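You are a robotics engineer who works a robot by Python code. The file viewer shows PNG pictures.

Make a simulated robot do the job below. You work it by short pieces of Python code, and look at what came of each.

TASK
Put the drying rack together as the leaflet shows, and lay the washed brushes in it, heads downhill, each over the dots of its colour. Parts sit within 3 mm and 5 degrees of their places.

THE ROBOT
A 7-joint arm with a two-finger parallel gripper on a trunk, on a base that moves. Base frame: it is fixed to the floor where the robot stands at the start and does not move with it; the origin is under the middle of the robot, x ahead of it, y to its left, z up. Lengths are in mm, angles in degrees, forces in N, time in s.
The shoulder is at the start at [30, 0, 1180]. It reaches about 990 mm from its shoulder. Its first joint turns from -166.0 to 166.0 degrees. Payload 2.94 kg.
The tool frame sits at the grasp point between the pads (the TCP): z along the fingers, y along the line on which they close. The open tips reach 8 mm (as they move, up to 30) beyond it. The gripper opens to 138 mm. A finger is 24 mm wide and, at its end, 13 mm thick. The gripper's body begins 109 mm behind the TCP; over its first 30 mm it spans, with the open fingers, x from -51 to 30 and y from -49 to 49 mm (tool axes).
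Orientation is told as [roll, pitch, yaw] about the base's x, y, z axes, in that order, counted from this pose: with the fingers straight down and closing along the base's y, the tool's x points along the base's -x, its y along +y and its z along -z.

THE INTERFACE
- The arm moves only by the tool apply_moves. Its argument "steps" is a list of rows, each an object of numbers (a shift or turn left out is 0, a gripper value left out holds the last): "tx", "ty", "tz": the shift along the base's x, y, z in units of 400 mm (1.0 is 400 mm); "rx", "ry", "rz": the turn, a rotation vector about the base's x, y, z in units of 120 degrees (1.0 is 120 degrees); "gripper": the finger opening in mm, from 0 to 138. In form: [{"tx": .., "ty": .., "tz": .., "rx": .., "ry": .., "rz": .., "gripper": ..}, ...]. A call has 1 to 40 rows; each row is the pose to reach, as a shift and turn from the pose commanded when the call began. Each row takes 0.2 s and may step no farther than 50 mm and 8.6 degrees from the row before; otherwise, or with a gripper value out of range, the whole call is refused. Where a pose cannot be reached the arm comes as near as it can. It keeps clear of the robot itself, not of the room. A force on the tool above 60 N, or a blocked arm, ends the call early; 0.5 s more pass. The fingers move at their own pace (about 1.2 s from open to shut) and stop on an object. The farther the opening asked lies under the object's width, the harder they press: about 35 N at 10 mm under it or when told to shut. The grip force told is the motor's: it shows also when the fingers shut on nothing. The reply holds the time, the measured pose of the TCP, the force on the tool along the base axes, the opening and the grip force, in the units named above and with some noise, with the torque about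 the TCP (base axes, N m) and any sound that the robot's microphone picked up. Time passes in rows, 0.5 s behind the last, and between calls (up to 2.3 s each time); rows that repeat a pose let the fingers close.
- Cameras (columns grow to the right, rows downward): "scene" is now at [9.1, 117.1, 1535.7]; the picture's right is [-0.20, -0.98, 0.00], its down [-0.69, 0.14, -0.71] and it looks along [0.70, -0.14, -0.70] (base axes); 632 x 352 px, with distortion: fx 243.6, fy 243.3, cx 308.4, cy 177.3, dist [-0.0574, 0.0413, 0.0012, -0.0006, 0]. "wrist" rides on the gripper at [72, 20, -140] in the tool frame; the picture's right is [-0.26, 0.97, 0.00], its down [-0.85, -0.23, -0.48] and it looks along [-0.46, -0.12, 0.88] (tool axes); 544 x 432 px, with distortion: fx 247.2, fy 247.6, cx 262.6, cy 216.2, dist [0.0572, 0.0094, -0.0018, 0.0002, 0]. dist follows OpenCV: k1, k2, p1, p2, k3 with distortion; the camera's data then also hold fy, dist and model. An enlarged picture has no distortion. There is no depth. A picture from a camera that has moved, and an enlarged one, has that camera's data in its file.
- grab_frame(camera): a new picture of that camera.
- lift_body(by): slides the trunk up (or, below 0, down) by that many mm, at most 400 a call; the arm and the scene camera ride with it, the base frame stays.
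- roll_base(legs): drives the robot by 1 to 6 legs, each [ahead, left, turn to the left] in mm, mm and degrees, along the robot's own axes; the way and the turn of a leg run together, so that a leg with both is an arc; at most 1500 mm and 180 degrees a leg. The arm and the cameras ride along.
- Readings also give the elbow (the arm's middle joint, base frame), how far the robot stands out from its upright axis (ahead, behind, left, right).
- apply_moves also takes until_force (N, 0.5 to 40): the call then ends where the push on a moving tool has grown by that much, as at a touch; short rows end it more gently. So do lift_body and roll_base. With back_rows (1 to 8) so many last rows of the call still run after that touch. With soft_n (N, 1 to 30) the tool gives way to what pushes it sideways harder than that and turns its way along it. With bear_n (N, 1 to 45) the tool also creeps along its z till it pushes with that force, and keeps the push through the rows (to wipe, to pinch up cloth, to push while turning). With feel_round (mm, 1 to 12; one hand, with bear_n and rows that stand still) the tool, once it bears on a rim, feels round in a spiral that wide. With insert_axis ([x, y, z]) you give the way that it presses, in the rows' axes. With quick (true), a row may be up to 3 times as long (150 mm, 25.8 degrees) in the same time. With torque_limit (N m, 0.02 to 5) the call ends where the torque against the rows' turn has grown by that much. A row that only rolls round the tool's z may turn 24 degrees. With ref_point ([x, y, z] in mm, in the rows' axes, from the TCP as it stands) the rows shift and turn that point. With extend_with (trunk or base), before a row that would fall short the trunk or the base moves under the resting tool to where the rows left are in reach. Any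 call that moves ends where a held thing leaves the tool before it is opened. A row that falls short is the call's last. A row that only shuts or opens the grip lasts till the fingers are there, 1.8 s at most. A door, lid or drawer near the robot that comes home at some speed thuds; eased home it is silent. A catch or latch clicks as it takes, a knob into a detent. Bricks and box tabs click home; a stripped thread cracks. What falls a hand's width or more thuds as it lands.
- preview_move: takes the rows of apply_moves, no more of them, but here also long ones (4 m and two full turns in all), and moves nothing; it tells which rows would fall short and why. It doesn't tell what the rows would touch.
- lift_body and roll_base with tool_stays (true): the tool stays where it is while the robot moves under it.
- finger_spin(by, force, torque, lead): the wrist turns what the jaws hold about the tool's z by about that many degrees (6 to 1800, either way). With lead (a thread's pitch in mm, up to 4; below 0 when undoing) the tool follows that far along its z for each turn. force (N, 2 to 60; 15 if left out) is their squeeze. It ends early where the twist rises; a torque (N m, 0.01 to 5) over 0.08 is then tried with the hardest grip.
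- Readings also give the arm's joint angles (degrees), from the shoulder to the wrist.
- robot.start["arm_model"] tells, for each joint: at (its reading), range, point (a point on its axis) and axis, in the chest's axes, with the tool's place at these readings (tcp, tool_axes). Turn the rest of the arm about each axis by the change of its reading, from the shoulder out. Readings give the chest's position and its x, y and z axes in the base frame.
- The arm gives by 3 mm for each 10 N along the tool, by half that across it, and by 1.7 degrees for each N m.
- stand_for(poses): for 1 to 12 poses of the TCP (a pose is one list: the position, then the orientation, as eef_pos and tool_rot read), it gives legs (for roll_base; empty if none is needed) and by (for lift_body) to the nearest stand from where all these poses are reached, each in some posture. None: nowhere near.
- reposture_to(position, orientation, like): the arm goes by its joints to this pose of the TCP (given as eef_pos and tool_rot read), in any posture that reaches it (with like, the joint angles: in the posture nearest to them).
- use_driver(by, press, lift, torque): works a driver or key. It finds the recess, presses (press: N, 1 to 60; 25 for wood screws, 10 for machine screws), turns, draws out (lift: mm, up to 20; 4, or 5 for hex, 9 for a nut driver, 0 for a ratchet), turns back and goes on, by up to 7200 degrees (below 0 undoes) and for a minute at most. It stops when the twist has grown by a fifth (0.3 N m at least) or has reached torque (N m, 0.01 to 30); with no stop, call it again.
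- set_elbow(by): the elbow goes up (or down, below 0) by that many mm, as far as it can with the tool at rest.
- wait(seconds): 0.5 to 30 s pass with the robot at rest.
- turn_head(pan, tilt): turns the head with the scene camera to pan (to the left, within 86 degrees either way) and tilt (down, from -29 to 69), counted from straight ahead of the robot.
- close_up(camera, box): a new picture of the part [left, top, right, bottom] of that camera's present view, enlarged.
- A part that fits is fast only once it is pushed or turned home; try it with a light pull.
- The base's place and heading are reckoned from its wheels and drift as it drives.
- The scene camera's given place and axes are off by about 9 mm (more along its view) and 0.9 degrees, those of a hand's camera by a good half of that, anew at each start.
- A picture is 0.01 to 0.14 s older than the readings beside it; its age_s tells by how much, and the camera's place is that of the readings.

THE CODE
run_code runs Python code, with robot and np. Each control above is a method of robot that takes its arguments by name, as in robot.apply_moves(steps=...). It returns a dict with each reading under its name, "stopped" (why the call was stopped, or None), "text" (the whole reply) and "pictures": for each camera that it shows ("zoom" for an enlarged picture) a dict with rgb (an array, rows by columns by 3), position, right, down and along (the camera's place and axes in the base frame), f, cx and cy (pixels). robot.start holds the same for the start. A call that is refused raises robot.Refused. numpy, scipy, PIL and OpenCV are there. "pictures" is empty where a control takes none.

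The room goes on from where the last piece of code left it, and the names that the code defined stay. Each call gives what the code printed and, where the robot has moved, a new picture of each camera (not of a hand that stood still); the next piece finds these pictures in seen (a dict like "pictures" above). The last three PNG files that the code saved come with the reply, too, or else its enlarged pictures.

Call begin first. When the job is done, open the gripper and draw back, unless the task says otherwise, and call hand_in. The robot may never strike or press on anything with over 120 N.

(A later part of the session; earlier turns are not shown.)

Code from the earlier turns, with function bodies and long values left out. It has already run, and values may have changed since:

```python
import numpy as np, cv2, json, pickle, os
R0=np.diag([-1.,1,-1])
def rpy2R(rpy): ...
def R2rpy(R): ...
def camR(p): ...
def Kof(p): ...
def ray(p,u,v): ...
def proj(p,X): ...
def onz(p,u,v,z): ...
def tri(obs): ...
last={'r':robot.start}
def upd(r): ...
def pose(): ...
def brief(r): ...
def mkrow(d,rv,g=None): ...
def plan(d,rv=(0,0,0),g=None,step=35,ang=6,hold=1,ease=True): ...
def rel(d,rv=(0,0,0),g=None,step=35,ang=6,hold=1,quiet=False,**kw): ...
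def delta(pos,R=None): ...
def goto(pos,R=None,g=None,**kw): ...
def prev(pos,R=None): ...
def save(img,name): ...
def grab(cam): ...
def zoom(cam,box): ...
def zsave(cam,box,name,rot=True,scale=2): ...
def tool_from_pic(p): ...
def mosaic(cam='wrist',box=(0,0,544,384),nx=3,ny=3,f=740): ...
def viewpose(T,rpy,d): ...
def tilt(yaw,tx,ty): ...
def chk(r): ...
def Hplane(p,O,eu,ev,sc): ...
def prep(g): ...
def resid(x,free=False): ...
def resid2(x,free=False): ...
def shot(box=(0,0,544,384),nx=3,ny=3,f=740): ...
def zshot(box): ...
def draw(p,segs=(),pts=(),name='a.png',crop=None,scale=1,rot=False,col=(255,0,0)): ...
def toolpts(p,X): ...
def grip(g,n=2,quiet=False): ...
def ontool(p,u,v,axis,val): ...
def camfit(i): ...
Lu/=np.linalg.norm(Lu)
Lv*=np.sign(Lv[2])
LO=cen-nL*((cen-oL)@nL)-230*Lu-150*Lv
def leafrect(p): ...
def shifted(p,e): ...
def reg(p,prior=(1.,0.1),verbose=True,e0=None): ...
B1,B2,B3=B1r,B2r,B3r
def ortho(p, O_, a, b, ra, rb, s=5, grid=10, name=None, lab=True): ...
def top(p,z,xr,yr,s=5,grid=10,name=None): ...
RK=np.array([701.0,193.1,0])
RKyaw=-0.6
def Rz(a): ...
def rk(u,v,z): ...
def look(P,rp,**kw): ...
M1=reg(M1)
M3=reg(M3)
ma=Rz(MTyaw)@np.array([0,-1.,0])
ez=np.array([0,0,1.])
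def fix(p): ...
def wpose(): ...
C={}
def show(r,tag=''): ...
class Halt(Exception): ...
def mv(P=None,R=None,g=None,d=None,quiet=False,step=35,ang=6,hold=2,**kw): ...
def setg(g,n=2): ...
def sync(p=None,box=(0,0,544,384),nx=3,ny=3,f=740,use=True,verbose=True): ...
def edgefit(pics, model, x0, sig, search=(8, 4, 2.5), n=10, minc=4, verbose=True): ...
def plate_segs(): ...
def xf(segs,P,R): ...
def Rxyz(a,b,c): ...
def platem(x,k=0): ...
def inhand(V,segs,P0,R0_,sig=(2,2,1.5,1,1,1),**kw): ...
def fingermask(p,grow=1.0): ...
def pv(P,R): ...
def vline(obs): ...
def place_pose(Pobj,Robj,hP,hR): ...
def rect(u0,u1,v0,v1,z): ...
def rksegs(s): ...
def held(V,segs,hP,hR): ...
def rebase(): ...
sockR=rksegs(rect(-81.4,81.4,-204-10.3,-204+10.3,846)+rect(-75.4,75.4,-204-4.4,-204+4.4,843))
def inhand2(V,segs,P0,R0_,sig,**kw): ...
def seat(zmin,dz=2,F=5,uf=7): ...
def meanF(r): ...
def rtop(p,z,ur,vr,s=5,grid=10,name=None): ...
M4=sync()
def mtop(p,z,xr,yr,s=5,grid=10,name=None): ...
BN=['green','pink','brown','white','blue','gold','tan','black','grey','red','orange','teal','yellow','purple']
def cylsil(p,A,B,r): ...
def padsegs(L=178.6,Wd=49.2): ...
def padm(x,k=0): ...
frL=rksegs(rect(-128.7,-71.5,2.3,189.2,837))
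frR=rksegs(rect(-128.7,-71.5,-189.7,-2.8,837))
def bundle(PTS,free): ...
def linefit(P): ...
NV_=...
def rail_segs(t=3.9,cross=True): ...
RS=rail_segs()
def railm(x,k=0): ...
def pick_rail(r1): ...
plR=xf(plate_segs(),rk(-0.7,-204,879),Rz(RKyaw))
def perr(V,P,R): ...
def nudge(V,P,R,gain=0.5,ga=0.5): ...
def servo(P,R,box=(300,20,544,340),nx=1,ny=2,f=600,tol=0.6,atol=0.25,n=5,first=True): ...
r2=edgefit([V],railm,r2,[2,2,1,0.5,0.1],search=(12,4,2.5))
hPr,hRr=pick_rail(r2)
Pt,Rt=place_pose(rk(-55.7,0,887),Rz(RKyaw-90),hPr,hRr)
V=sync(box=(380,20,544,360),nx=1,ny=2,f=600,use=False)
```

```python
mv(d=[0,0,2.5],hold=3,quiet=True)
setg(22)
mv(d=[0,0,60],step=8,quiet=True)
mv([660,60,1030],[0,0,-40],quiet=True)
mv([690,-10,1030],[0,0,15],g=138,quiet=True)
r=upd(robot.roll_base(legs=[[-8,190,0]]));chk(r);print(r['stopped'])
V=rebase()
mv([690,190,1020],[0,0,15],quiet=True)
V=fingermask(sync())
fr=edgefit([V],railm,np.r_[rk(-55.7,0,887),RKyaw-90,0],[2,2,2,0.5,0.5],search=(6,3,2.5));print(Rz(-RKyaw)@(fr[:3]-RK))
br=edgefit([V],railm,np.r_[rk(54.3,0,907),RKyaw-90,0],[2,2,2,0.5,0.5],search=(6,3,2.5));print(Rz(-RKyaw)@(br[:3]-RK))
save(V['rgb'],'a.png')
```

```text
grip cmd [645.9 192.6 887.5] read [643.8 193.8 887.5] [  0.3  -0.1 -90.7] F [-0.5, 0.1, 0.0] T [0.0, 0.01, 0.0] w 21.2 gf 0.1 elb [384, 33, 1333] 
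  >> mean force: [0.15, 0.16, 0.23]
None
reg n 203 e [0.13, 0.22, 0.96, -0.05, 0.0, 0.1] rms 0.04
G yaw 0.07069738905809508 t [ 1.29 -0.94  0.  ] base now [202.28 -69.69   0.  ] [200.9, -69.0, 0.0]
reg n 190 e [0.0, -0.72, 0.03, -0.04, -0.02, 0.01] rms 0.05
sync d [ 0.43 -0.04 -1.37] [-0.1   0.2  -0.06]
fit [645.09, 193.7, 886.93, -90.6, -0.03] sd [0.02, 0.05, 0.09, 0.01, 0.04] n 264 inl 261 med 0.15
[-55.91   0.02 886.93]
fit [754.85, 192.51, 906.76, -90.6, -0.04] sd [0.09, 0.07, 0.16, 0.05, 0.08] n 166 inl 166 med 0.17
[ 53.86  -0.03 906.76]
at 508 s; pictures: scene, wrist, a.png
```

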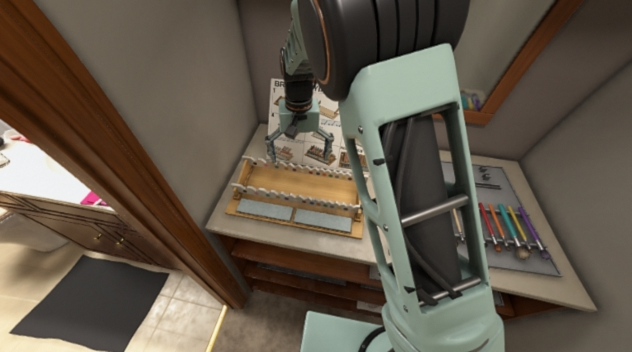

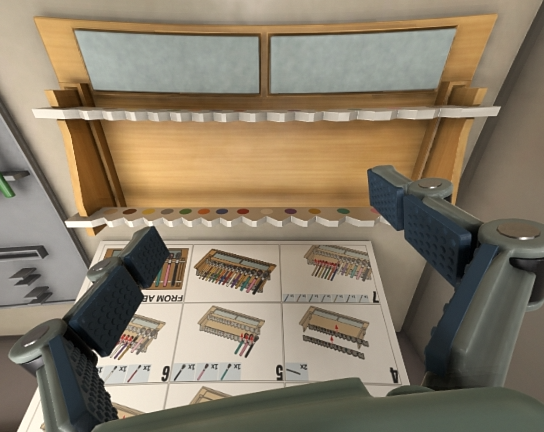

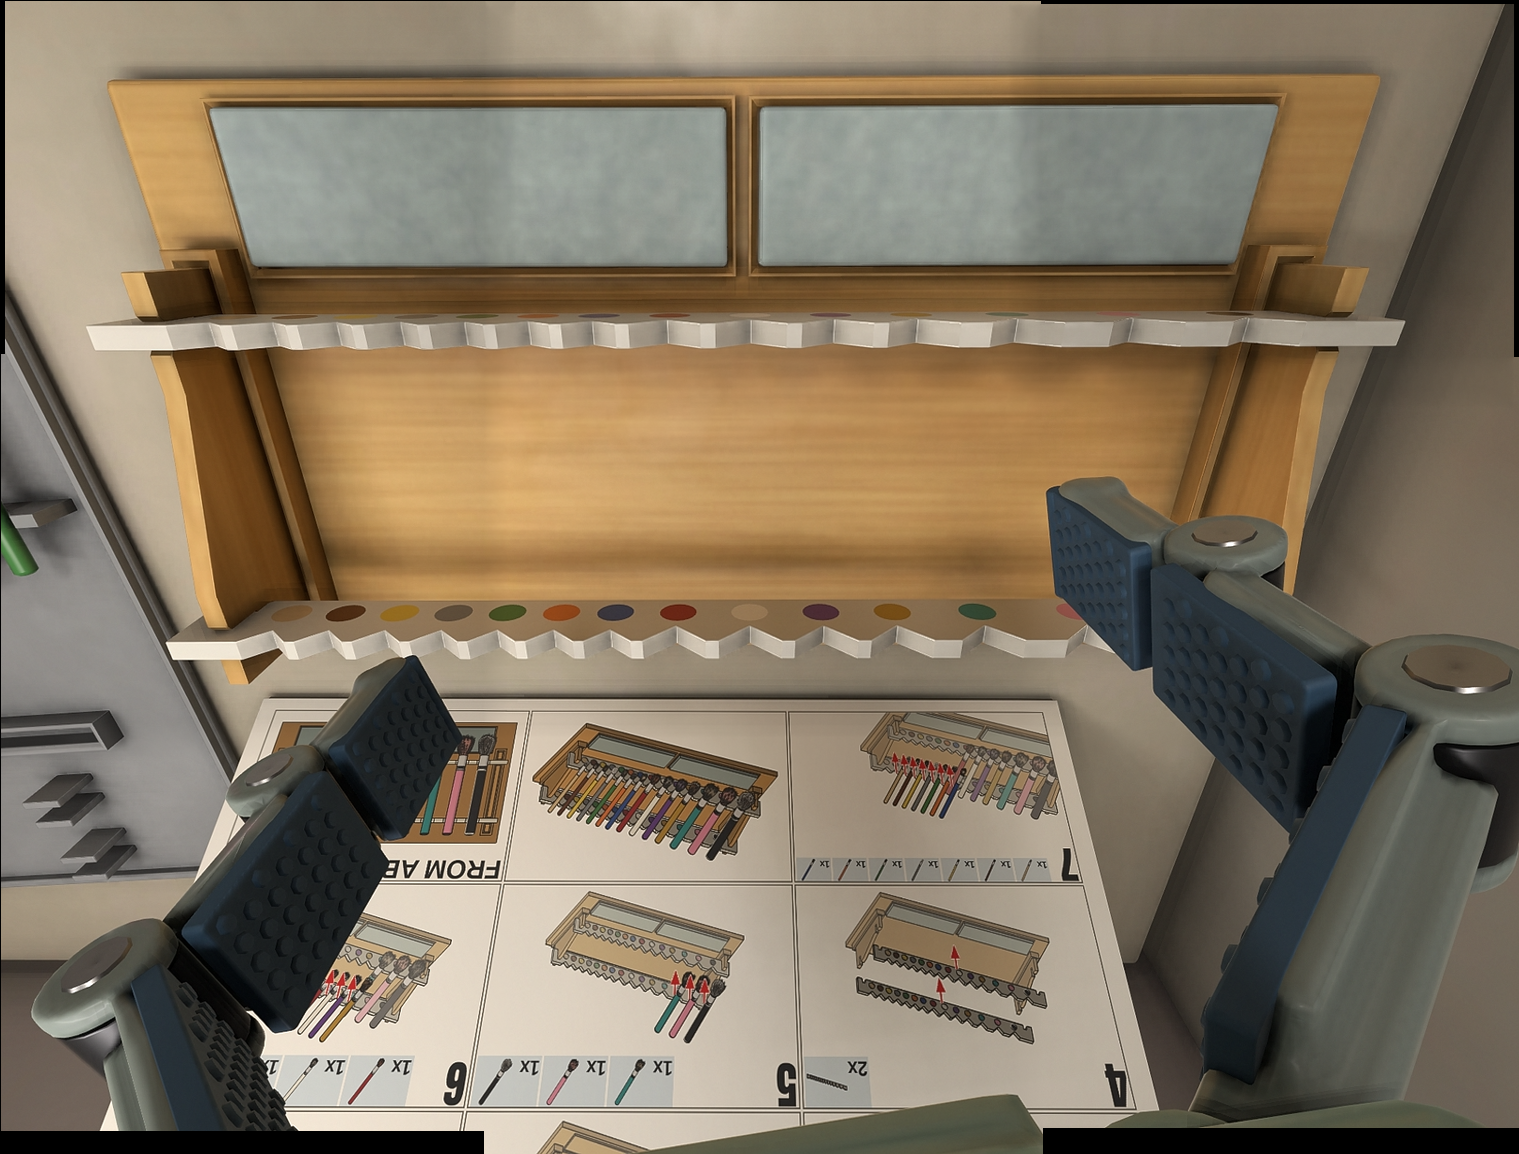

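```python
mv([830,25,975],[0,-8,15])
F0=sync(box=(130,60,420,380),nx=2,ny=2,f=800)
Xc=LO+Lu*95+Lv*70;u,v=proj(fix(grab('wrist')),Xc)[0];print(u,v)
Fp=mosaic('wrist',(int(u-80),int(v-50),int(u+80),int(v+50)),2,2,f=1500);Fp=shifted(fix(Fp),F0['err'])
im=ortho(Fp,LO,Lu,Lv,(162,28),(104,28),12,grid=0,name='a.png');LFim=im
```

```text
cmd [830.  25. 975.] read [830.   25.9 976.2] [-0.  -8.1 15.4] F [0.3, -0.2, 0.8] T [-0.02, -0.01, 0.02] w 138.1 gf 0.1 elb [489, 0, 1419] 
  >> mean force: [0.18, 0.01, -0.35]
reg n 151 e [-0.16, -0.63, 0.42, -0.0, 0.08, -0.03] rms 0.06
sync d [-0.35 -0.47  1.36] [ 0.07 -0.06  0.25]
246.39939543710233 176.8488930786564
at 511 s; pictures: scene, wrist, a.png
```

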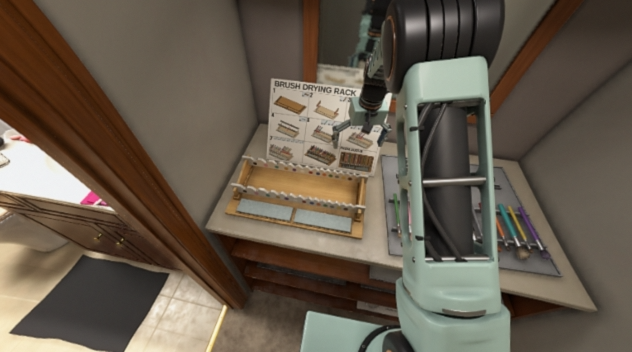

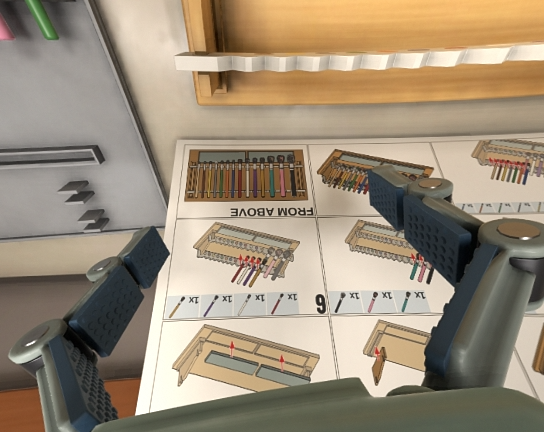

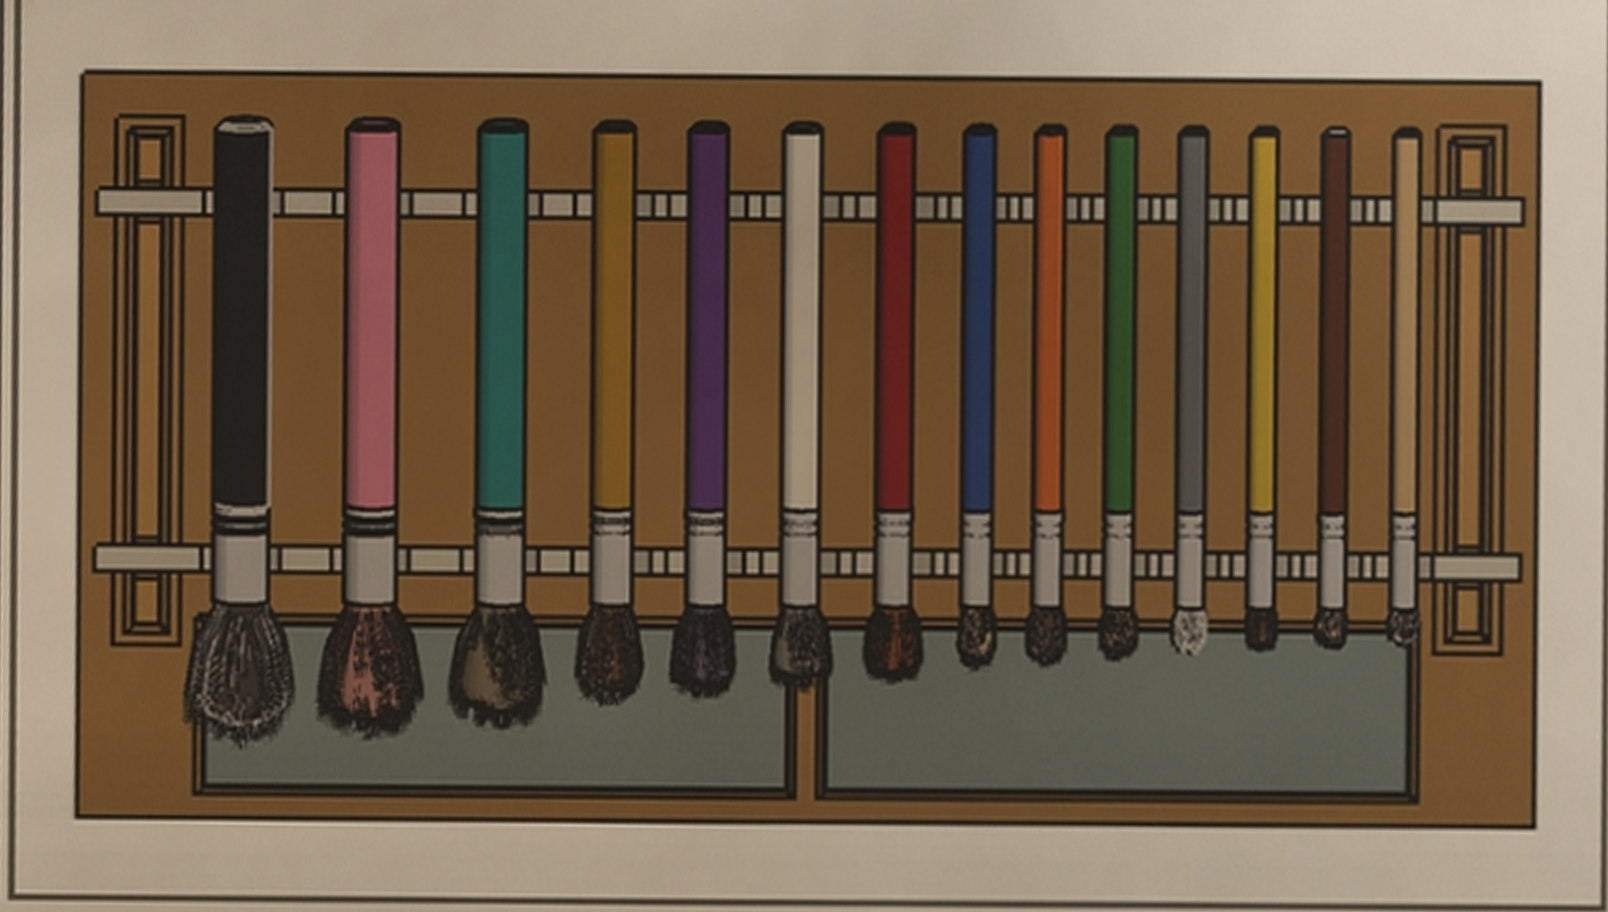

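```python
g=LFim.astype(float).mean(2)
def darkmin(col,y0,y1):
    s=g[y0:y1,col-4:col+5].mean(1);i=np.argmin(s);w=np.clip(s[i]+0.35*(np.median(s)-s[i])-s,0,None);w[:max(i-3,0)]=0;w[i+4:]=0
    return y0+(w@np.arange(len(s)))/w.sum()
rows=[]
for col in (110,310,440,1480,1505):
    rows.append([col]+[darkmin(col,*r_) for r_ in ((180,203),(206,232),(536,560),(564,590))])
rows=np.array(rows);print(rows)
fr_=np.polyfit(rows[:,0],rows[:,3:].mean(1),1);br_=np.polyfit(rows[:,0],rows[:,1:3].mean(1),1)
for k,v in NV_.items():
    col=int(round(807-v*3.246));f0=np.polyval(fr_,col);sc_=(f0-np.polyval(br_,col))/110
    yb=darkmin(col,495,517);ye=darkmin(col,592,612)
    s=g[100:140,col-3:col+4].mean(1);yt=100+np.argmax(s<0.75*s[:5].mean())
    print(k,'boundary',round((f0-yb)/sc_,1),'ferrule end',round((f0-ye)/sc_,1),'tip',round((f0-yt)/sc_,1))
mv([720,-30,1010],[0,0,15],quiet=True)
mv([705,-170,1000],[0,0,15],quiet=True);K1=fingermask(sync())
mv([705,-330,1000],[0,0,15],quiet=True);K2=fingermask(sync())
mv([715,-470,1000],[0,0,15]);K3=fingermask(sync())
save(K3['rgb'],'a.png')
```

```text
[[ 110.    187.46  214.47  543.55  571.05]
 [ 310.    189.05  215.84  545.24  572.37]
 [ 440.    190.05  216.85  546.55  573.25]
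 [1480.    197.23  225.51  553.15  581.73]
 [1505.    197.56  225.46  553.82  581.04]]
black boundary 17.0 ferrule end -14.4 tip 136.8
pink boundary 15.5 ferrule end -14.2 tip 136.8
teal boundary 15.8 ferrule end -14.3 tip 136.8
gold boundary 15.8 ferrule end -14.1 tip 136.5
purple boundary 15.9 ferrule end -14.0 tip 136.4
white boundary 15.8 ferrule end -13.9 tip 136.3
red boundary 16.3 ferrule end -13.9 tip 136.5
blue boundary 16.3 ferrule end -13.6 tip 136.1
orange boundary 16.2 ferrule end -13.8 tip 136.3
green boundary 16.3 ferrule end -13.6 tip 136.1
grey boundary 16.2 ferrule end -13.4 tip 136.0
yellow boundary 16.2 ferrule end -13.6 tip 136.2
brown boundary 16.4 ferrule end -13.5 tip 136.0
tan boundary 16.2 ferrule end -13.4 tip 136.2
reg n 48 e [0.1, -0.15, 0.55, -0.08, 0.09, 0.01] rms 0.04
sync d [0.8  0.13 0.04] [-0.08  0.01 -0.11]
reg failed 0
nosync pic-cmd [-1.31  0.26 -0.01] eef-cmd [-1.38  0.82 -0.57] [-0.03 -0.08 -0.01]
 cmd [ 715. -470. 1000.] read [ 715.3 -468.  1000.2] [-0.2 -0.1 15.1] F [-0.3, 0.0, -0.5] T [-0.01, -0.01, 0.04] w 138.1 gf 0.1 elb [482, -227, 1385] 
  >> mean force: [-0.23, -0.14, -0.1]
reg failed 0
nosync pic-cmd [ 0.86  1.15 -0.67] eef-cmd [0.29 2.03 0.33] [-0.04 -0.04  0.  ]
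at 520 s; pictures: scene, wrist, a.png
```

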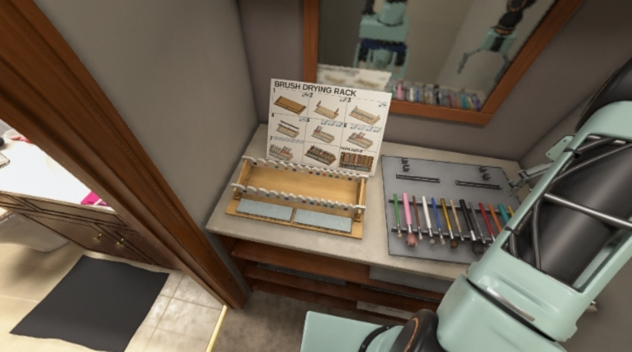

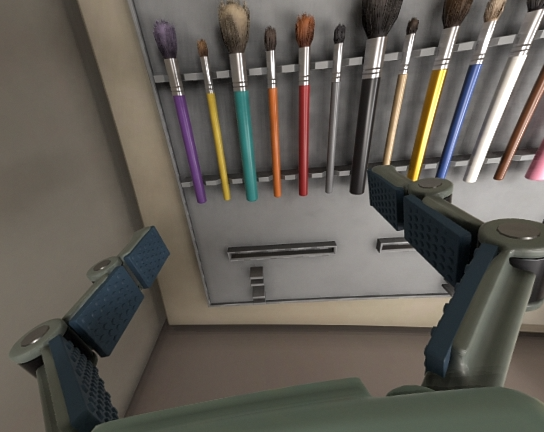

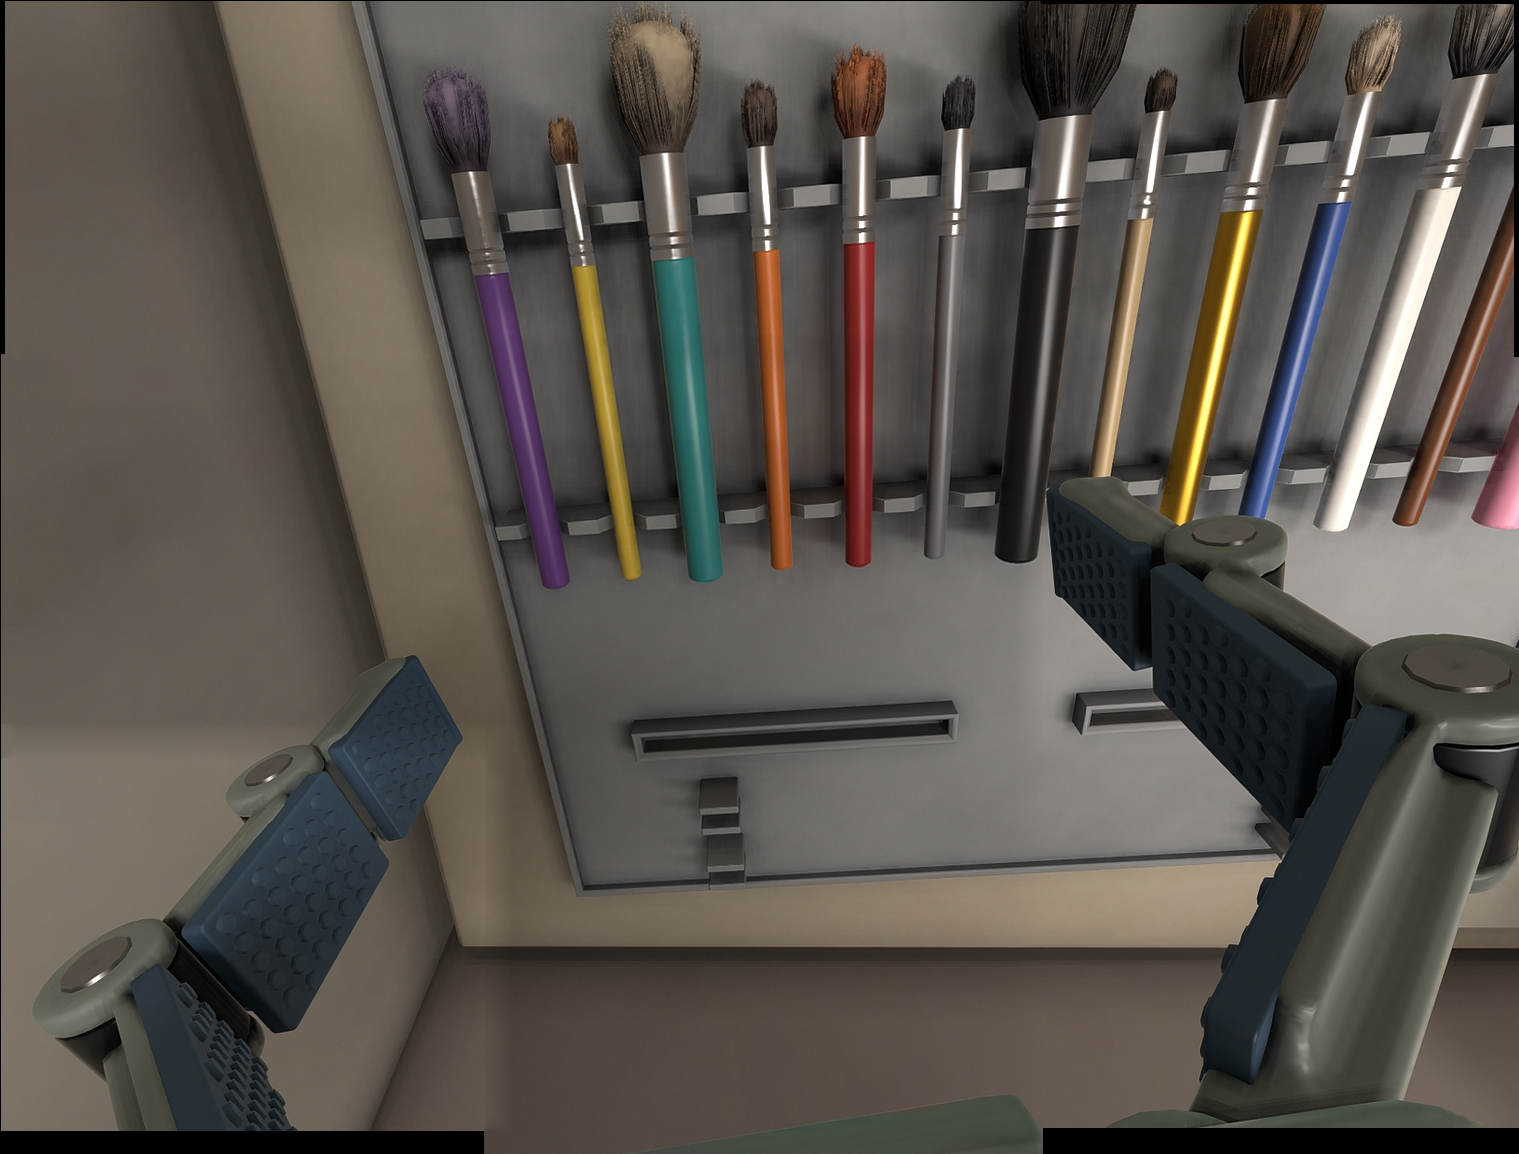

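```python
def brushsegs(p,B,t,r,L=120,ends=True):
    B=np.array(B,float);t=np.array(t,float)
    s=cylsil(p,B+3*t,B+(L-3)*t,r)
    w=p['position']-B;w-=t*(w@t);w/=np.linalg.norm(w);s_=np.cross(t,w)
    cir=lambda c,rr,a:c+rr*(np.cos(a)*w+np.sin(a)*s_)
    if ends:
        for a0,a1 in((-0.95,-0.1),(0.1,0.95)): s.append([cir(B,r,a0),cir(B,r,a1)])
        s.append([cir(B+(L-0.5)*t,r-0.3,-0.6),cir(B+(L-0.5)*t,r-0.3,0.6)])
    return s
def bdir(yaw,pitch=0): return Rxyz(0,-pitch,yaw)@np.array([1.,0,0])
r0_=dict(green=4.2,pink=8,brown=3.8,white=5.7,blue=4.5,gold=6.1,tan=3.7,black=8.5,grey=4.1,red=5.3,orange=4.4,teal=7.4,yellow=4,purple=6)
Ks=[K1,K2,K3]
BR={}
for i,n in enumerate(BN):
    B0=np.array([625.6,-140.0,0])+i*32*ma
    pics=[p for p in Ks if abs(p['position'][1]-B0[1])<200]
    m=lambda x,k:brushsegs(pics[k],x[:3],bdir(x[3]),x[4],x[5])
    print(n,len(pics),end=' ')
    BR[n]=edgefit(pics,m,[B0[0],B0[1],842+1.414*r0_[n],3.45,r0_[n],120],[2,2,2,0.5,0.6,1],search=(7,3.5,2.5))
for nm,p in(('a.png',K1),('b.png',K3)):
    draw(p,[s_ for n,x in BR.items() for s_ in brushsegs(p,x[:3],bdir(x[3]),x[4],x[5])],name=nm,crop=(200,0,1400,650),scale=1.3)
print([(n,round(x[2]-1.414*x[4],1)) for n,x in BR.items()])
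```

```text
green 2 fit [626.36, -137.8, 844.2, 3.54, 4.31, 120.68] sd [0.11, 0.16, 0.2, 0.12, 0.05, 0.35] n 45 inl 45 med 0.22
pink 2 fit [628.41, -169.4, 850.61, 3.58, 7.0, 120.49] sd [0.15, 0.21, 0.32, 0.19, 0.09, 0.36] n 43 inl 36 med 0.4
brown 2 fit [629.29, -203.91, 843.28, 3.81, 2.14, 120.0] sd [2.0, 0.19, 0.23, 0.17, 0.05, 1.0] n 38 inl 35 med 0.28
white 2 fit [630.72, -233.23, 846.66, 3.46, 4.99, 120.4] sd [0.15, 0.14, 0.23, 0.12, 0.06, 0.28] n 43 inl 36 med 0.19
blue 3 fit [634.06, -266.0, 845.93, 3.6, 4.51, 120.17] sd [0.15, 0.12, 0.11, 0.12, 0.05, 0.29] n 68 inl 65 med 0.4
gold 3 fit [636.21, -300.9, 850.7, 3.83, 4.7, 119.61] sd [0.14, 0.15, 0.14, 0.14, 0.07, 0.39] n 57 inl 47 med 0.42
tan 3 fit [637.43, -330.85, 849.05, 3.93, 2.82, 119.15] sd [0.17, 0.2, 0.18, 0.2, 0.08, 0.3] n 52 inl 40 med 0.54
black 3 fit [639.98, -363.23, 856.05, 3.62, 7.98, 118.43] sd [0.14, 0.15, 0.15, 0.15, 0.06, 0.32] n 48 inl 43 med 0.28
grey 2 fit [641.88, -395.32, 847.42, 4.0, 2.95, 119.84] sd [0.21, 0.13, 0.27, 0.14, 0.08, 0.49] n 43 inl 35 med 0.28
red 2 fit [643.86, -426.75, 849.75, 3.77, 3.28, 119.67] sd [0.19, 0.15, 0.27, 0.13, 0.07, 0.48] n 46 inl 36 med 0.25
orange 2 fit [645.02, -458.11, 848.48, 3.75, 2.53, 120.23] sd [1.09, 0.13, 0.19, 0.11, 0.05, 1.01] n 42 inl 42 med 0.13
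teal 2 fit [644.95, -489.04, 852.91, 3.63, 7.33, 121.53] sd [0.21, 0.13, 0.29, 0.12, 0.06, 0.45] n 36 inl 33 med 0.12
yellow 2 fit [645.49, -523.27, 848.87, 3.95, 3.87, 122.5] sd [0.14, 0.16, 0.28, 0.14, 0.08, 0.49] n 34 inl 33 med 0.18
purple 1 fit [648.7, -554.94, 851.05, 3.75, 4.43, 121.98] sd [0.17, 0.68, 2.13, 0.18, 0.09, 0.99] n 23 inl 19 med 0.07
[('green', np.float64(838.1)), ('pink', np.float64(840.7)), ('brown', np.float64(840.3)), ('white', np.float64(839.6)), ('blue', np.float64(839.6)), ('gold', np.float64(844.1)), ('tan', np.float64(845.1)), ('black', np.float64(844.8)), ('grey', np.float64(843.3)), ('red', np.float64(845.1)), ('orange', np.float64(844.9)), ('teal', np.float64(842.5)), ('yellow', np.float64(843.4)), ('purple', np.float64(844.8))]
at 520 s; pictures: a.png, b.png
```

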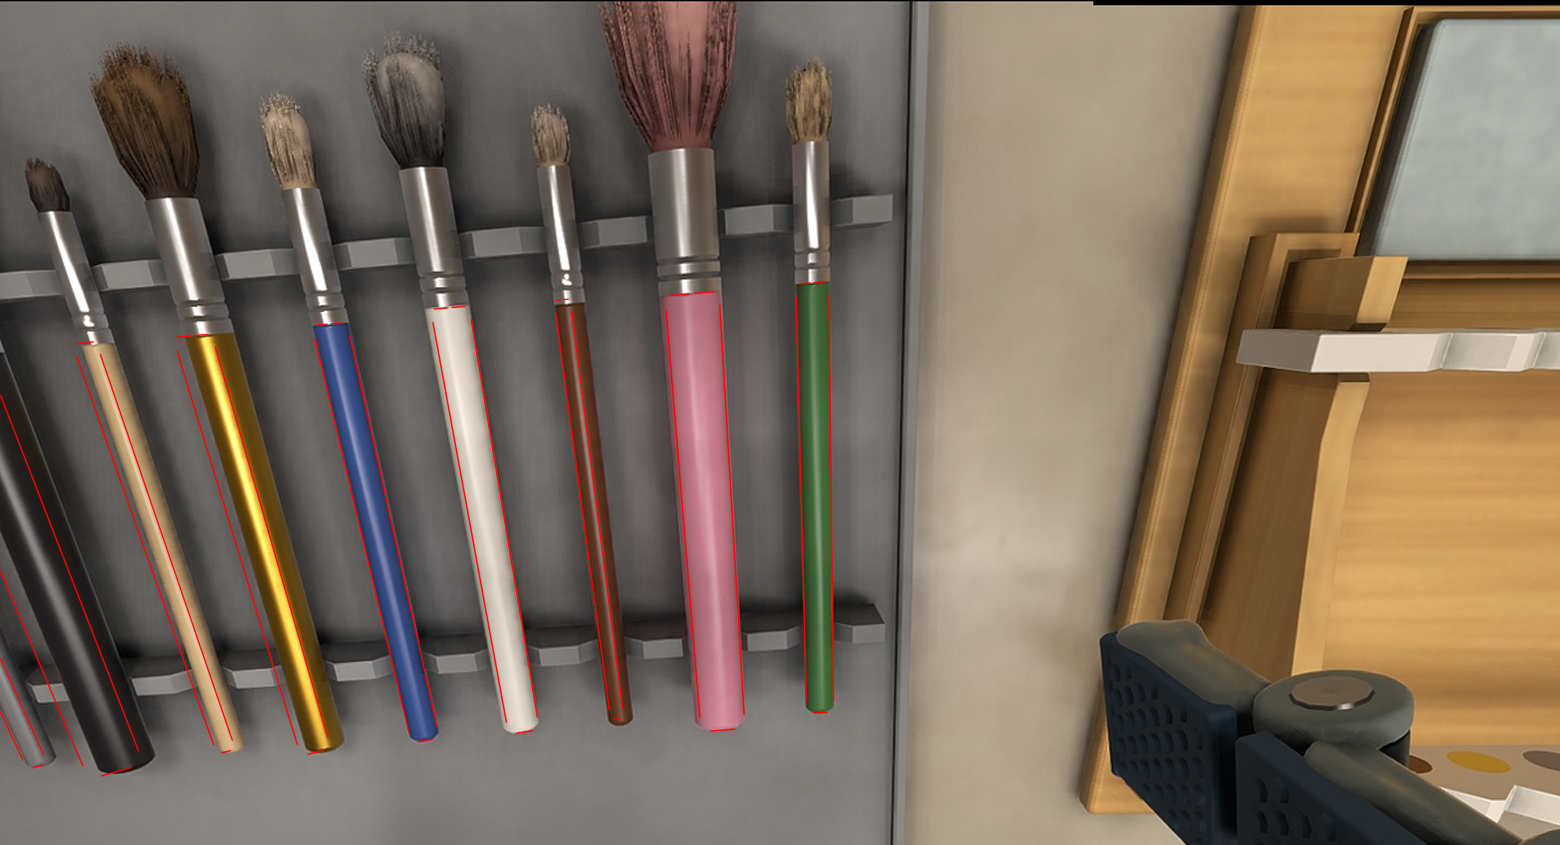

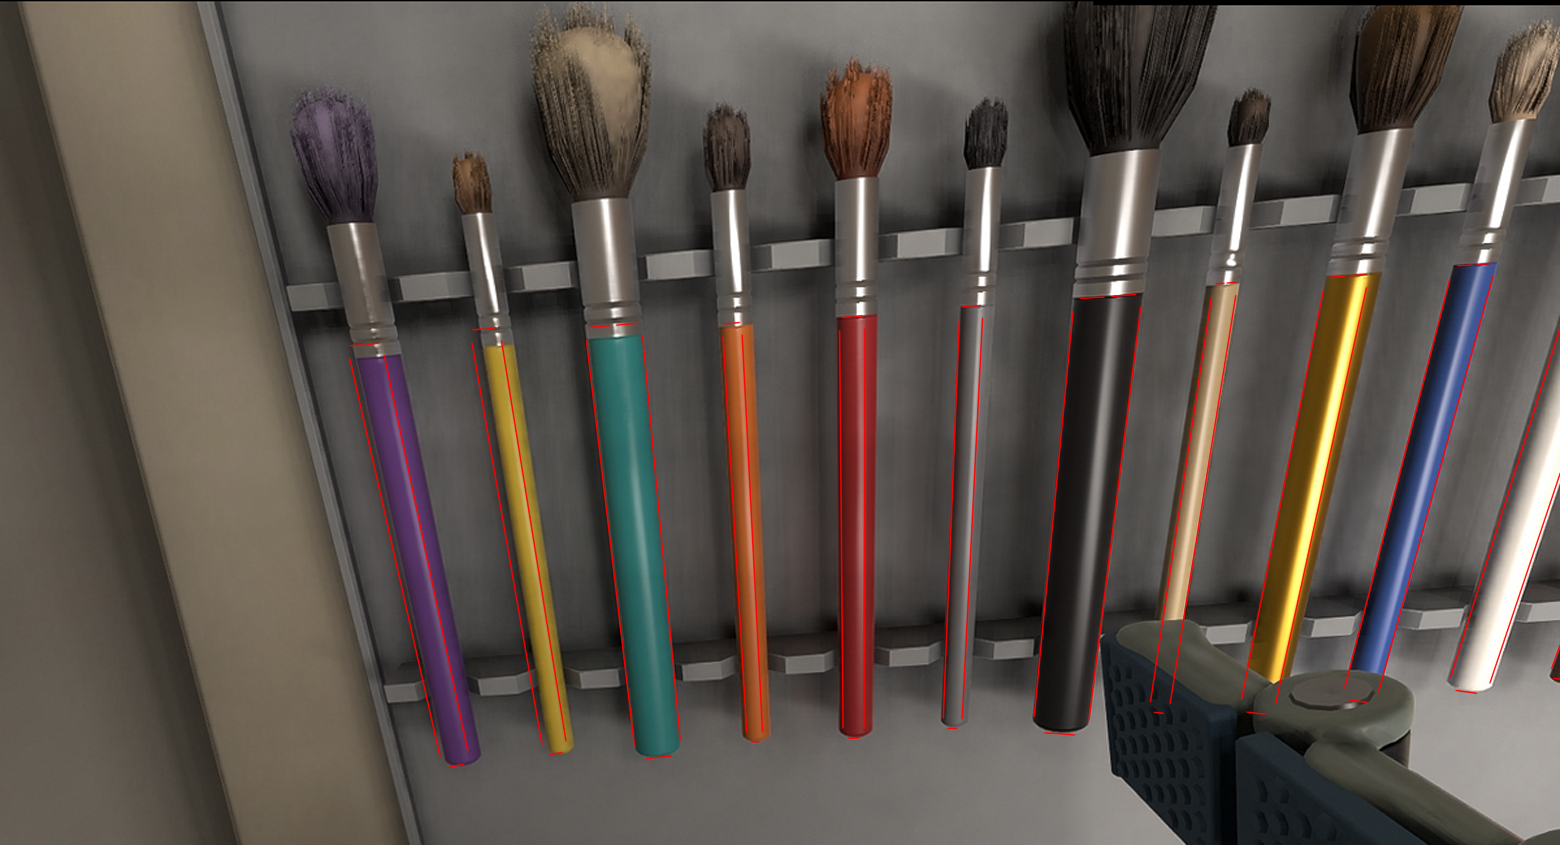

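```python
from scipy.ndimage import gaussian_filter1d
def lab(p):
    if 'lab' not in p: p['lab']=cv2.cvtColor(p['rgb'].astype(np.float32)/255,cv2.COLOR_RGB2Lab)
    return p['lab']
def samp(p,X,img=None):
    sh=X.shape[:-1];Xc=(X.reshape(-1,3)-p['position'])@camR(p)
    u=(Xc[:,0]/Xc[:,2]*p['f']+p['cx']).reshape(sh).astype(np.float32);v=(Xc[:,1]/Xc[:,2]*p['f']+p['cy']).reshape(sh).astype(np.float32)
    im=lab(p) if img is None else img
    out=cv2.remap(im,u,v,cv2.INTER_LINEAR)
    H_,W_=im.shape[:2];ok=(u>8)&(u<W_-8)&(v>8)&(v<H_-8)
    if p.get('mask') is not None: ok&=cv2.remap(p['mask'],u,v,cv2.INTER_NEAREST)==0
    return out,ok
def bframe(p,B,t):
    w=p['position']-B;w=w-t*(w@t);D=np.linalg.norm(w);w/=D;return w,np.cross(w,t),D
def find_side(p,B,t,r,srange=(4,116),cmax=5,slmax=1.5,dr=0.3):
    # returns offset c at s=60, slope (deg), radius, along the unit vector q (across the view)
    w,q,D=bframe(p,B,t)
    s=np.arange(srange[0],srange[1],0.5);qq=np.arange(-r-cmax-4,r+cmax+4,0.05)
    I,ok=samp(p,B+s[:,None,None]*t+qq[None,:,None]*q)
    I=I*np.array([1,1.8,1.8],np.float32)
    n=len(s)//8;I=I[:n*8].reshape(n,8,-1,3).mean(1);okk=ok[:n*8].reshape(n,8,-1).all(1);sm=s[:n*8].reshape(n,8).mean(1)
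    px=D/p['f']/0.05
    g1=np.linalg.norm(gaussian_filter1d(I,0.6*px,axis=1,order=1)-gaussian_filter1d(I,2.5*px,axis=1,order=1),axis=2)*px
    E=np.sqrt(g1)*okk
    best=(-1,)
    cs=np.arange(-cmax,cmax,0.05)
    for sl in np.arange(-slmax,slmax+0.01,0.05):
        off=np.tan(np.radians(sl))*(sm-60)
        qc=np.arange(-r-cmax-1,r+cmax+1,0.05)
        prof=sum(np.interp(qc+o,qq,e) for o,e in zip(off,E));cn=sum(np.interp(qc+o,qq,k.astype(float)) for o,k in zip(off,okk))
        prof=prof/np.maximum(cn,0.3*n)
        for rr in np.arange(r-dr,r+dr+0.01,0.05):
            a=np.interp(cs-rr,qc,prof);b=np.interp(cs+rr,qc,prof);sc=np.sqrt(a*b)
            i=np.argmax(sc)
            if sc[i]>best[0]: best=(sc[i],cs[i],sl,rr)
    return best[1],best[2],best[3],q,best[0]
def find_joint(p,B,t,r,smax=7):
    w,q,D=bframe(p,B,t)
    s=np.arange(-smax-3,smax+14,0.05);a=np.linspace(-0.9,0.9,31)
    I,ok=samp(p,B+s[:,None,None]*t+r*(np.cos(a)[None,:,None]*w+np.sin(a)[None,:,None]*q))
    I=I*np.array([1,1.8,1.8],np.float32)
    T=I[s>smax+1];T=T[:120].mean(0)
    d=np.linalg.norm(I-T,axis=2).mean(1)
    px=D/p['f']/0.05
    gr=np.linalg.norm(gaussian_filter1d(I,0.8*px,axis=0,order=1),axis=2).mean(1)*px
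    lev=np.percentile(d[s<-smax+2],50)
    i=np.where((d>max(0.4*lev,3.5))&(s<smax+0.5))[0]
    if not len(i): return None,0
    i=i.max();lo=max(i-14,0);j=lo+np.argmax(gr[lo:i+10])
    return s[j],gr[j]
def strip(p,B,t,r,k=6):
    w,q,D=bframe(p,B,t);s=np.arange(-45,128,1/k);qq=np.arange(-14,14,1/k)
    X=B+s[None,:,None]*t+qq[:,None,None]*q
    im,_=samp(p,X,p['rgb']);im=im.copy()
    for sg in(1,-1):
        y=int(round((sg*r+14)*k));im[y,::6]=(255,0,0);im[y,1::6]=(255,0,0)
    for s0 in (0,120):
        Y=B+s0*t+r*w;dd=Y-p['position'];Y2=p['position']+dd*((B-p['position'])@w)/(dd@w);x=int(round(((Y2-B)@t+45)*k))
        if 0<=x<im.shape[1]: im[::4,x]=(0,255,0);im[1::4,x]=(0,255,0)
    return im
def find_brush(p,B,t,r,nrm=ez,cmax=5,dr=0.3,smax=7,slmax=1.5,srange=(4,116)):
    # brush is kept in the plane through B with normal nrm
    B=np.array(B,float);t=np.array(t,float)
    c,sl,rr,q,sc=find_side(p,B,t,r,cmax=cmax,dr=dr,slmax=slmax,srange=srange)
    out=[]
    for s0 in (0,120):
        Y=B+s0*t+(c+np.tan(np.radians(sl))*(s0-60))*q
        w2,_,_=bframe(p,Y,t);out.append(Y-w2*((Y-B)@nrm)/(w2@nrm))
    t2=out[1]-out[0];t2/=np.linalg.norm(t2)
    sj,gj=find_joint(p,out[0],t2,rr,smax)
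    return out[0]+(sj or 0)*t2,t2,rr,(round(float(sc),2),None if sj is None else round(float(sj),2),round(float(gj),1))
r0_=dict(black=8.5,pink=8,teal=7.5,gold=6.3,purple=6,white=5.8,red=5.4,blue=4.6,orange=4.5,green=4.4,grey=4.2,yellow=4.1,brown=4,tan=3.9)
ims=[];BR={}
for i,n in enumerate(BN):
    B0=np.array([626.4,-137.8,841.5+1.414*r0_[n]])+i*32*(Rz(3.6)@np.array([0,-1.,0]))
    res=[]
    for p in sorted(Ks,key=lambda p:abs(p['position'][1]-B0[1]))[:2]:
        B,t,rr,info=find_brush(p,B0,bdir(3.6),r0_[n],dr=0.6);res.append((B,t,rr))
        print(n,round(p['position'][1]-B0[1]),B.round(1),round(np.degrees(np.arctan2(t[1],t[0])),2),round(rr,2),info)
        if len(res)==1: ims.append(strip(p,B,t,rr,4));BR[n]=(B,t,rr)
save(np.hstack([np.vstack(ims[:7]),np.vstack(ims[7:])]),'a.png')
```

```text
green -29 [ 626.4 -137.9  847.7] 3.4 4.2 (2.61, -0.05, 19.8)
green -189 [ 626.4 -140.1  847.7] 3.6 4.35 (3.91, -0.15, 23.8)
pink 3 [ 628.3 -169.8  852.8] 3.45 7.9 (2.49, -0.1, 16.9)
pink -157 [ 628.4 -171.6  852.8] 3.6 7.7 (2.98, -0.15, 19.6)
brown 35 [ 630.2 -201.5  847.2] 3.45 3.8 (2.55, -0.2, 19.0)
brown -125 [ 630.3 -203.4  847.2] 3.65 3.85 (3.25, -0.2, 19.4)
white 67 [ 630.5 -233.2  849.7] 3.5 5.7 (2.86, -1.9, 14.7)
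white -94 [ 630.7 -234.9  849.7] 3.55 5.5 (2.7, -1.85, 12.2)
blue -62 [ 634.3 -266.6  848. ] 3.6 4.45 (2.98, -0.25, 25.5)
blue 98 [ 634.1 -265.   848. ] 3.44 4.4 (3.0, -0.35, 26.6)
gold -30 [ 636.2 -298.3  850.4] 3.55 6.0 (2.76, -0.25, 22.9)
gold 130 [ 636.  -296.5  850.4] 3.44 5.95 (3.16, -0.35, 25.0)
tan 2 [ 638.2 -329.7  847. ] 3.55 3.85 (2.38, -0.3, 14.2)
tan -137 [ 637.7 -330.6  847. ] 3.6 3.9 (3.45, -0.8, 15.8)
black 34 [ 640.1 -361.1  853.5] 3.45 8.0 (2.16, -0.35, 20.4)
black -105 [ 639.8 -362.3  853.5] 3.55 8.1 (2.45, -0.75, 20.6)
grey 66 [ 642.1 -393.3  847.4] 3.65 4.4 (1.36, -0.35, 6.9)
grey -73 [ 641.7 -393.8  847.4] 3.6 4.25 (1.99, -0.85, 8.3)
red -41 [ 643.7 -425.5  849.1] 3.6 5.2 (2.95, -0.8, 28.4)
red 98 [ 644.1 -424.6  849.1] 3.55 5.2 (3.24, -0.35, 30.4)
orange -9 [ 645.6 -457.   847.9] 3.6 4.35 (2.9, -0.85, 29.1)
orange 130 [ 646.  -456.1  847.9] 3.55 4.35 (3.61, -0.4, 31.5)
teal 23 [ 647.6 -488.8  852.1] 3.6 7.45 (2.25, -0.9, 16.2)
teal 162 [ 648.  -487.8  852.1] 3.48 7.1 (2.33, -0.45, 18.0)
yellow 55 [ 649.6 -520.3  847.3] 3.6 4.05 (3.15, -0.9, 26.4)
yellow 194 [ 649.9 -519.3  847.3] 3.48 4.05 (3.77, -0.45, 29.8)
purple 87 [ 651.6 -551.9  850. ] 3.6 5.65 (2.64, -0.9, 22.4)
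purple 226 [ 651.9 -551.   850. ] 3.6 5.65 (3.11, -0.5, 25.8)
at 520 s; pictures: a.png
```

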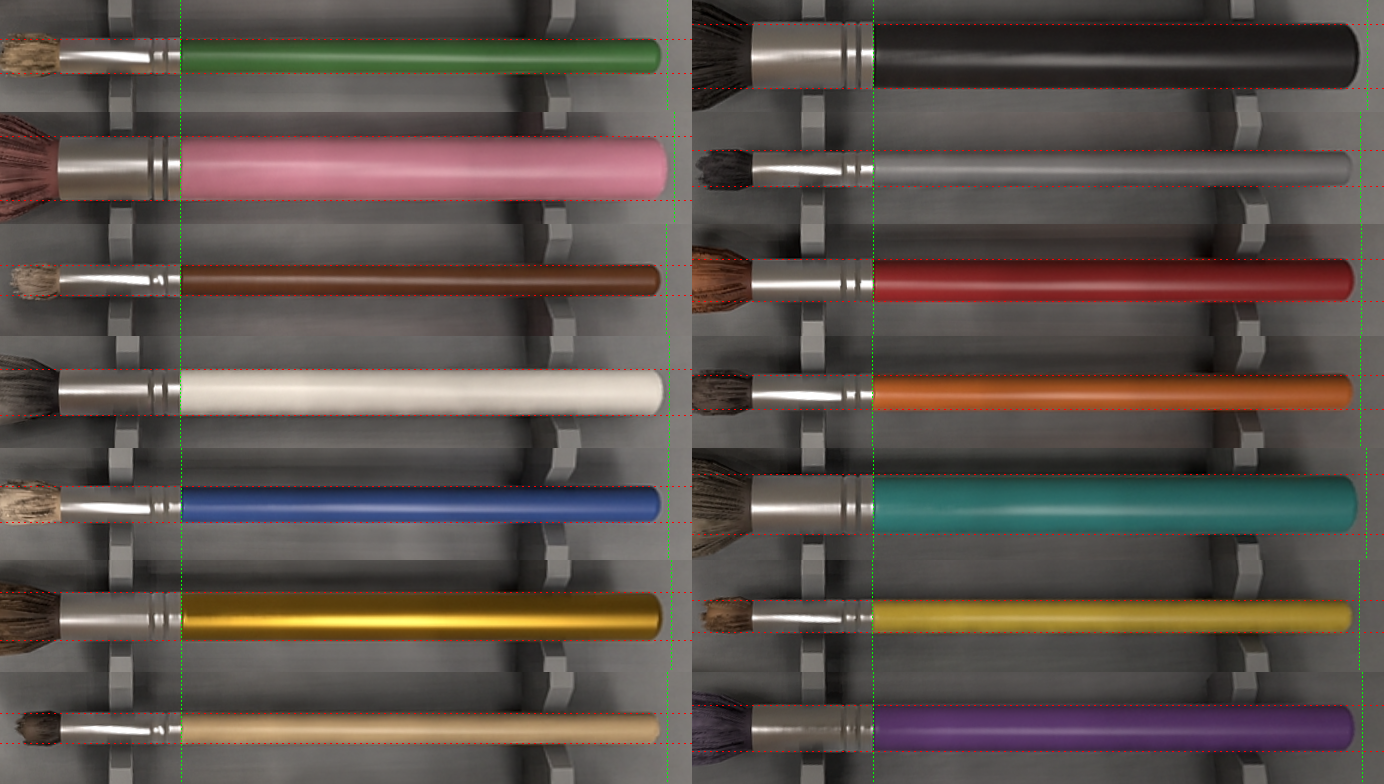

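```python
for p in (B2,M1,M3,M4): fingermask(p)
for n in ('green','pink','brown','blue','gold','tan'):
    B,t,rr=BR[n];B=B-[0,0,2];A=[];b=[]
    for p,sr in ((K1,(4,116)),(B2,(4,116)),(M1,(75,116)),(M3,(60,116))):
        if p is B2 and n in('blue','gold','tan'): continue
        c,sl,r_,q,sc=find_side(p,B,t,rr,srange=sr,cmax=3,slmax=0.5)
        s0=95;A.append([q@np.cross(ez,t),q@ez]);b.append(c+np.tan(np.radians(sl))*(s0-60))
    x=np.linalg.lstsq(np.array(A),np.array(b),rcond=None)[0]
    print(n,x,np.array(A)@x-b,'z',B[2]+x[1],'zV',B[2]+x[1]-1.414*rr*1.01)
```

```text
green [0.14 0.44] [-0.02  0.02 -0.03  0.03] z 846.1633481450632 zV 840.1651601450632
pink [-0.04  0.51] [-0.04  0.03 -0.01  0.03] z 851.318202154219 zV 840.035896154219
brown [-0.2   0.37] [-0.05  0.01  0.03  0.01] z 845.5211197210497 zV 840.0941877210497
blue [0.85 0.47] [ 0.09 -0.1   0.01] z 846.4735483515316 zV 840.1183253515316
gold [ 0.6  -0.29] [-0.02  0.02 -0.  ] z 848.1132053331362 zV 839.5443653331362
tan [0.14 0.1 ] [-0.02  0.03 -0.  ] z 845.1190025841303 zV 839.6206635841303
at 520 s; pictures: none, as the robot has not moved
```

```python
RB=dict(green=4.25,pink=7.95,brown=3.87,white=5.7,blue=4.48,gold=6.03,tan=3.85,black=8.25,grey=4.15,red=5.25,orange=4.38,teal=7.45,yellow=4.05,purple=5.8)
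BM={}
for i,n in enumerate(BN):
    B=np.array([626.4,-137.8,840.05+1.414*RB[n]])+i*32*(Rz(3.5)@np.array([0,-1.,0]))
    if n=='white': B=B-1.8*bdir(3.5)
    BM[n]=B
YC=-0.45
def tipz(w): return 28.9+0.045*w
def depth(n): return 4.0 if RB[n]>7 else 3.5 if RB[n]>5 else 3.0
def bshot(): return fingermask(sync(box=(130,60,400,340),nx=2,ny=2,f=900,verbose=False))
def grasp_pose(n,B,t,sg=40,roll=0):
    yaw=np.degrees(np.arctan2(t[1],t[0]));R=Rz(yaw)@Rxyz(roll,0,0)@R0
    h=np.array([sg,YC,tipz(2*RB[n])-depth(n)])
    return B-R@h,R
ST={}
def approach(n,sg=40,margin=7,roll=0):
    r=RB[n];B=BM[n];t=bdir(3.5);P,R=grasp_pose(n,B,t,sg,roll);w=2*r+margin
    mv([P[0],P[1],max(C['P'][2],965)],R,g=w,quiet=True)
    mv(P+[0,0,r+depth(n)+12],R,step=25,quiet=True)
    V=bshot();B,t,rr,info=find_brush(V,B,t,r,dr=0.25,slmax=1)
    print(n,'hover: found-BM',(B-BM[n]).round(2),'yaw',round(np.degrees(np.arctan2(t[1],t[0])),2),'r',round(rr,2),info)
    assert np.linalg.norm(B-BM[n])<4.5
    P,R=grasp_pose(n,B,bdir(3.5),sg,roll)
    mv(P+[0,0,r+depth(n)+3],R,step=5,quiet=True)
    V=bshot();B,t,rr,info=find_brush(V,B,bdir(3.5),r,dr=0.25,slmax=1,cmax=3,smax=4)
    P,R=grasp_pose(n,B,bdir(3.5),sg,roll);print('  near: err',(P-V['tcp']).round(2),info)
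    assert np.linalg.norm((P-V['tcp'])[:2])<2.5
    rr_=mv(P,R,step=3,quiet=True)
    V=bshot();B,t,rr,info=find_brush(V,B,bdir(3.5),r,dr=0.25,slmax=1,cmax=3,smax=4)
    h=V['Rt'].T@(B-V['tcp']);print('  down: joint in tool',h.round(2),'rot',R2rpy(V['Rt']).round(2),'r',round(rr,2),info,'F',meanF(rr_))
    ST.update(n=n,B=B,t=t,V=V,h=h,sg=sg)
    return V
mv([700,-360,990],[0,0,3.5],quiet=True)
V=approach('black',margin=6.5)
draw(V,brushsegs(V,ST['B'],ST['t'],RB['black']),name='a.png');
```

```text
black hover: found-BM [-0.18  0.44  0.  ] yaw 3.5 r 8.3 (1.88, -0.15, 21.1)
  near: err [  0.12  -0.08 -15.91] (2.02, -0.05, 21.4)
  down: joint in tool [40.92 -1.42 25.9 ] rot [-0.01  0.33  3.72] r 8.3 (2.01, -0.05, 21.4) F [-0.06  0.26 -0.12]
at 530 s; pictures: scene, wrist, a.png
```

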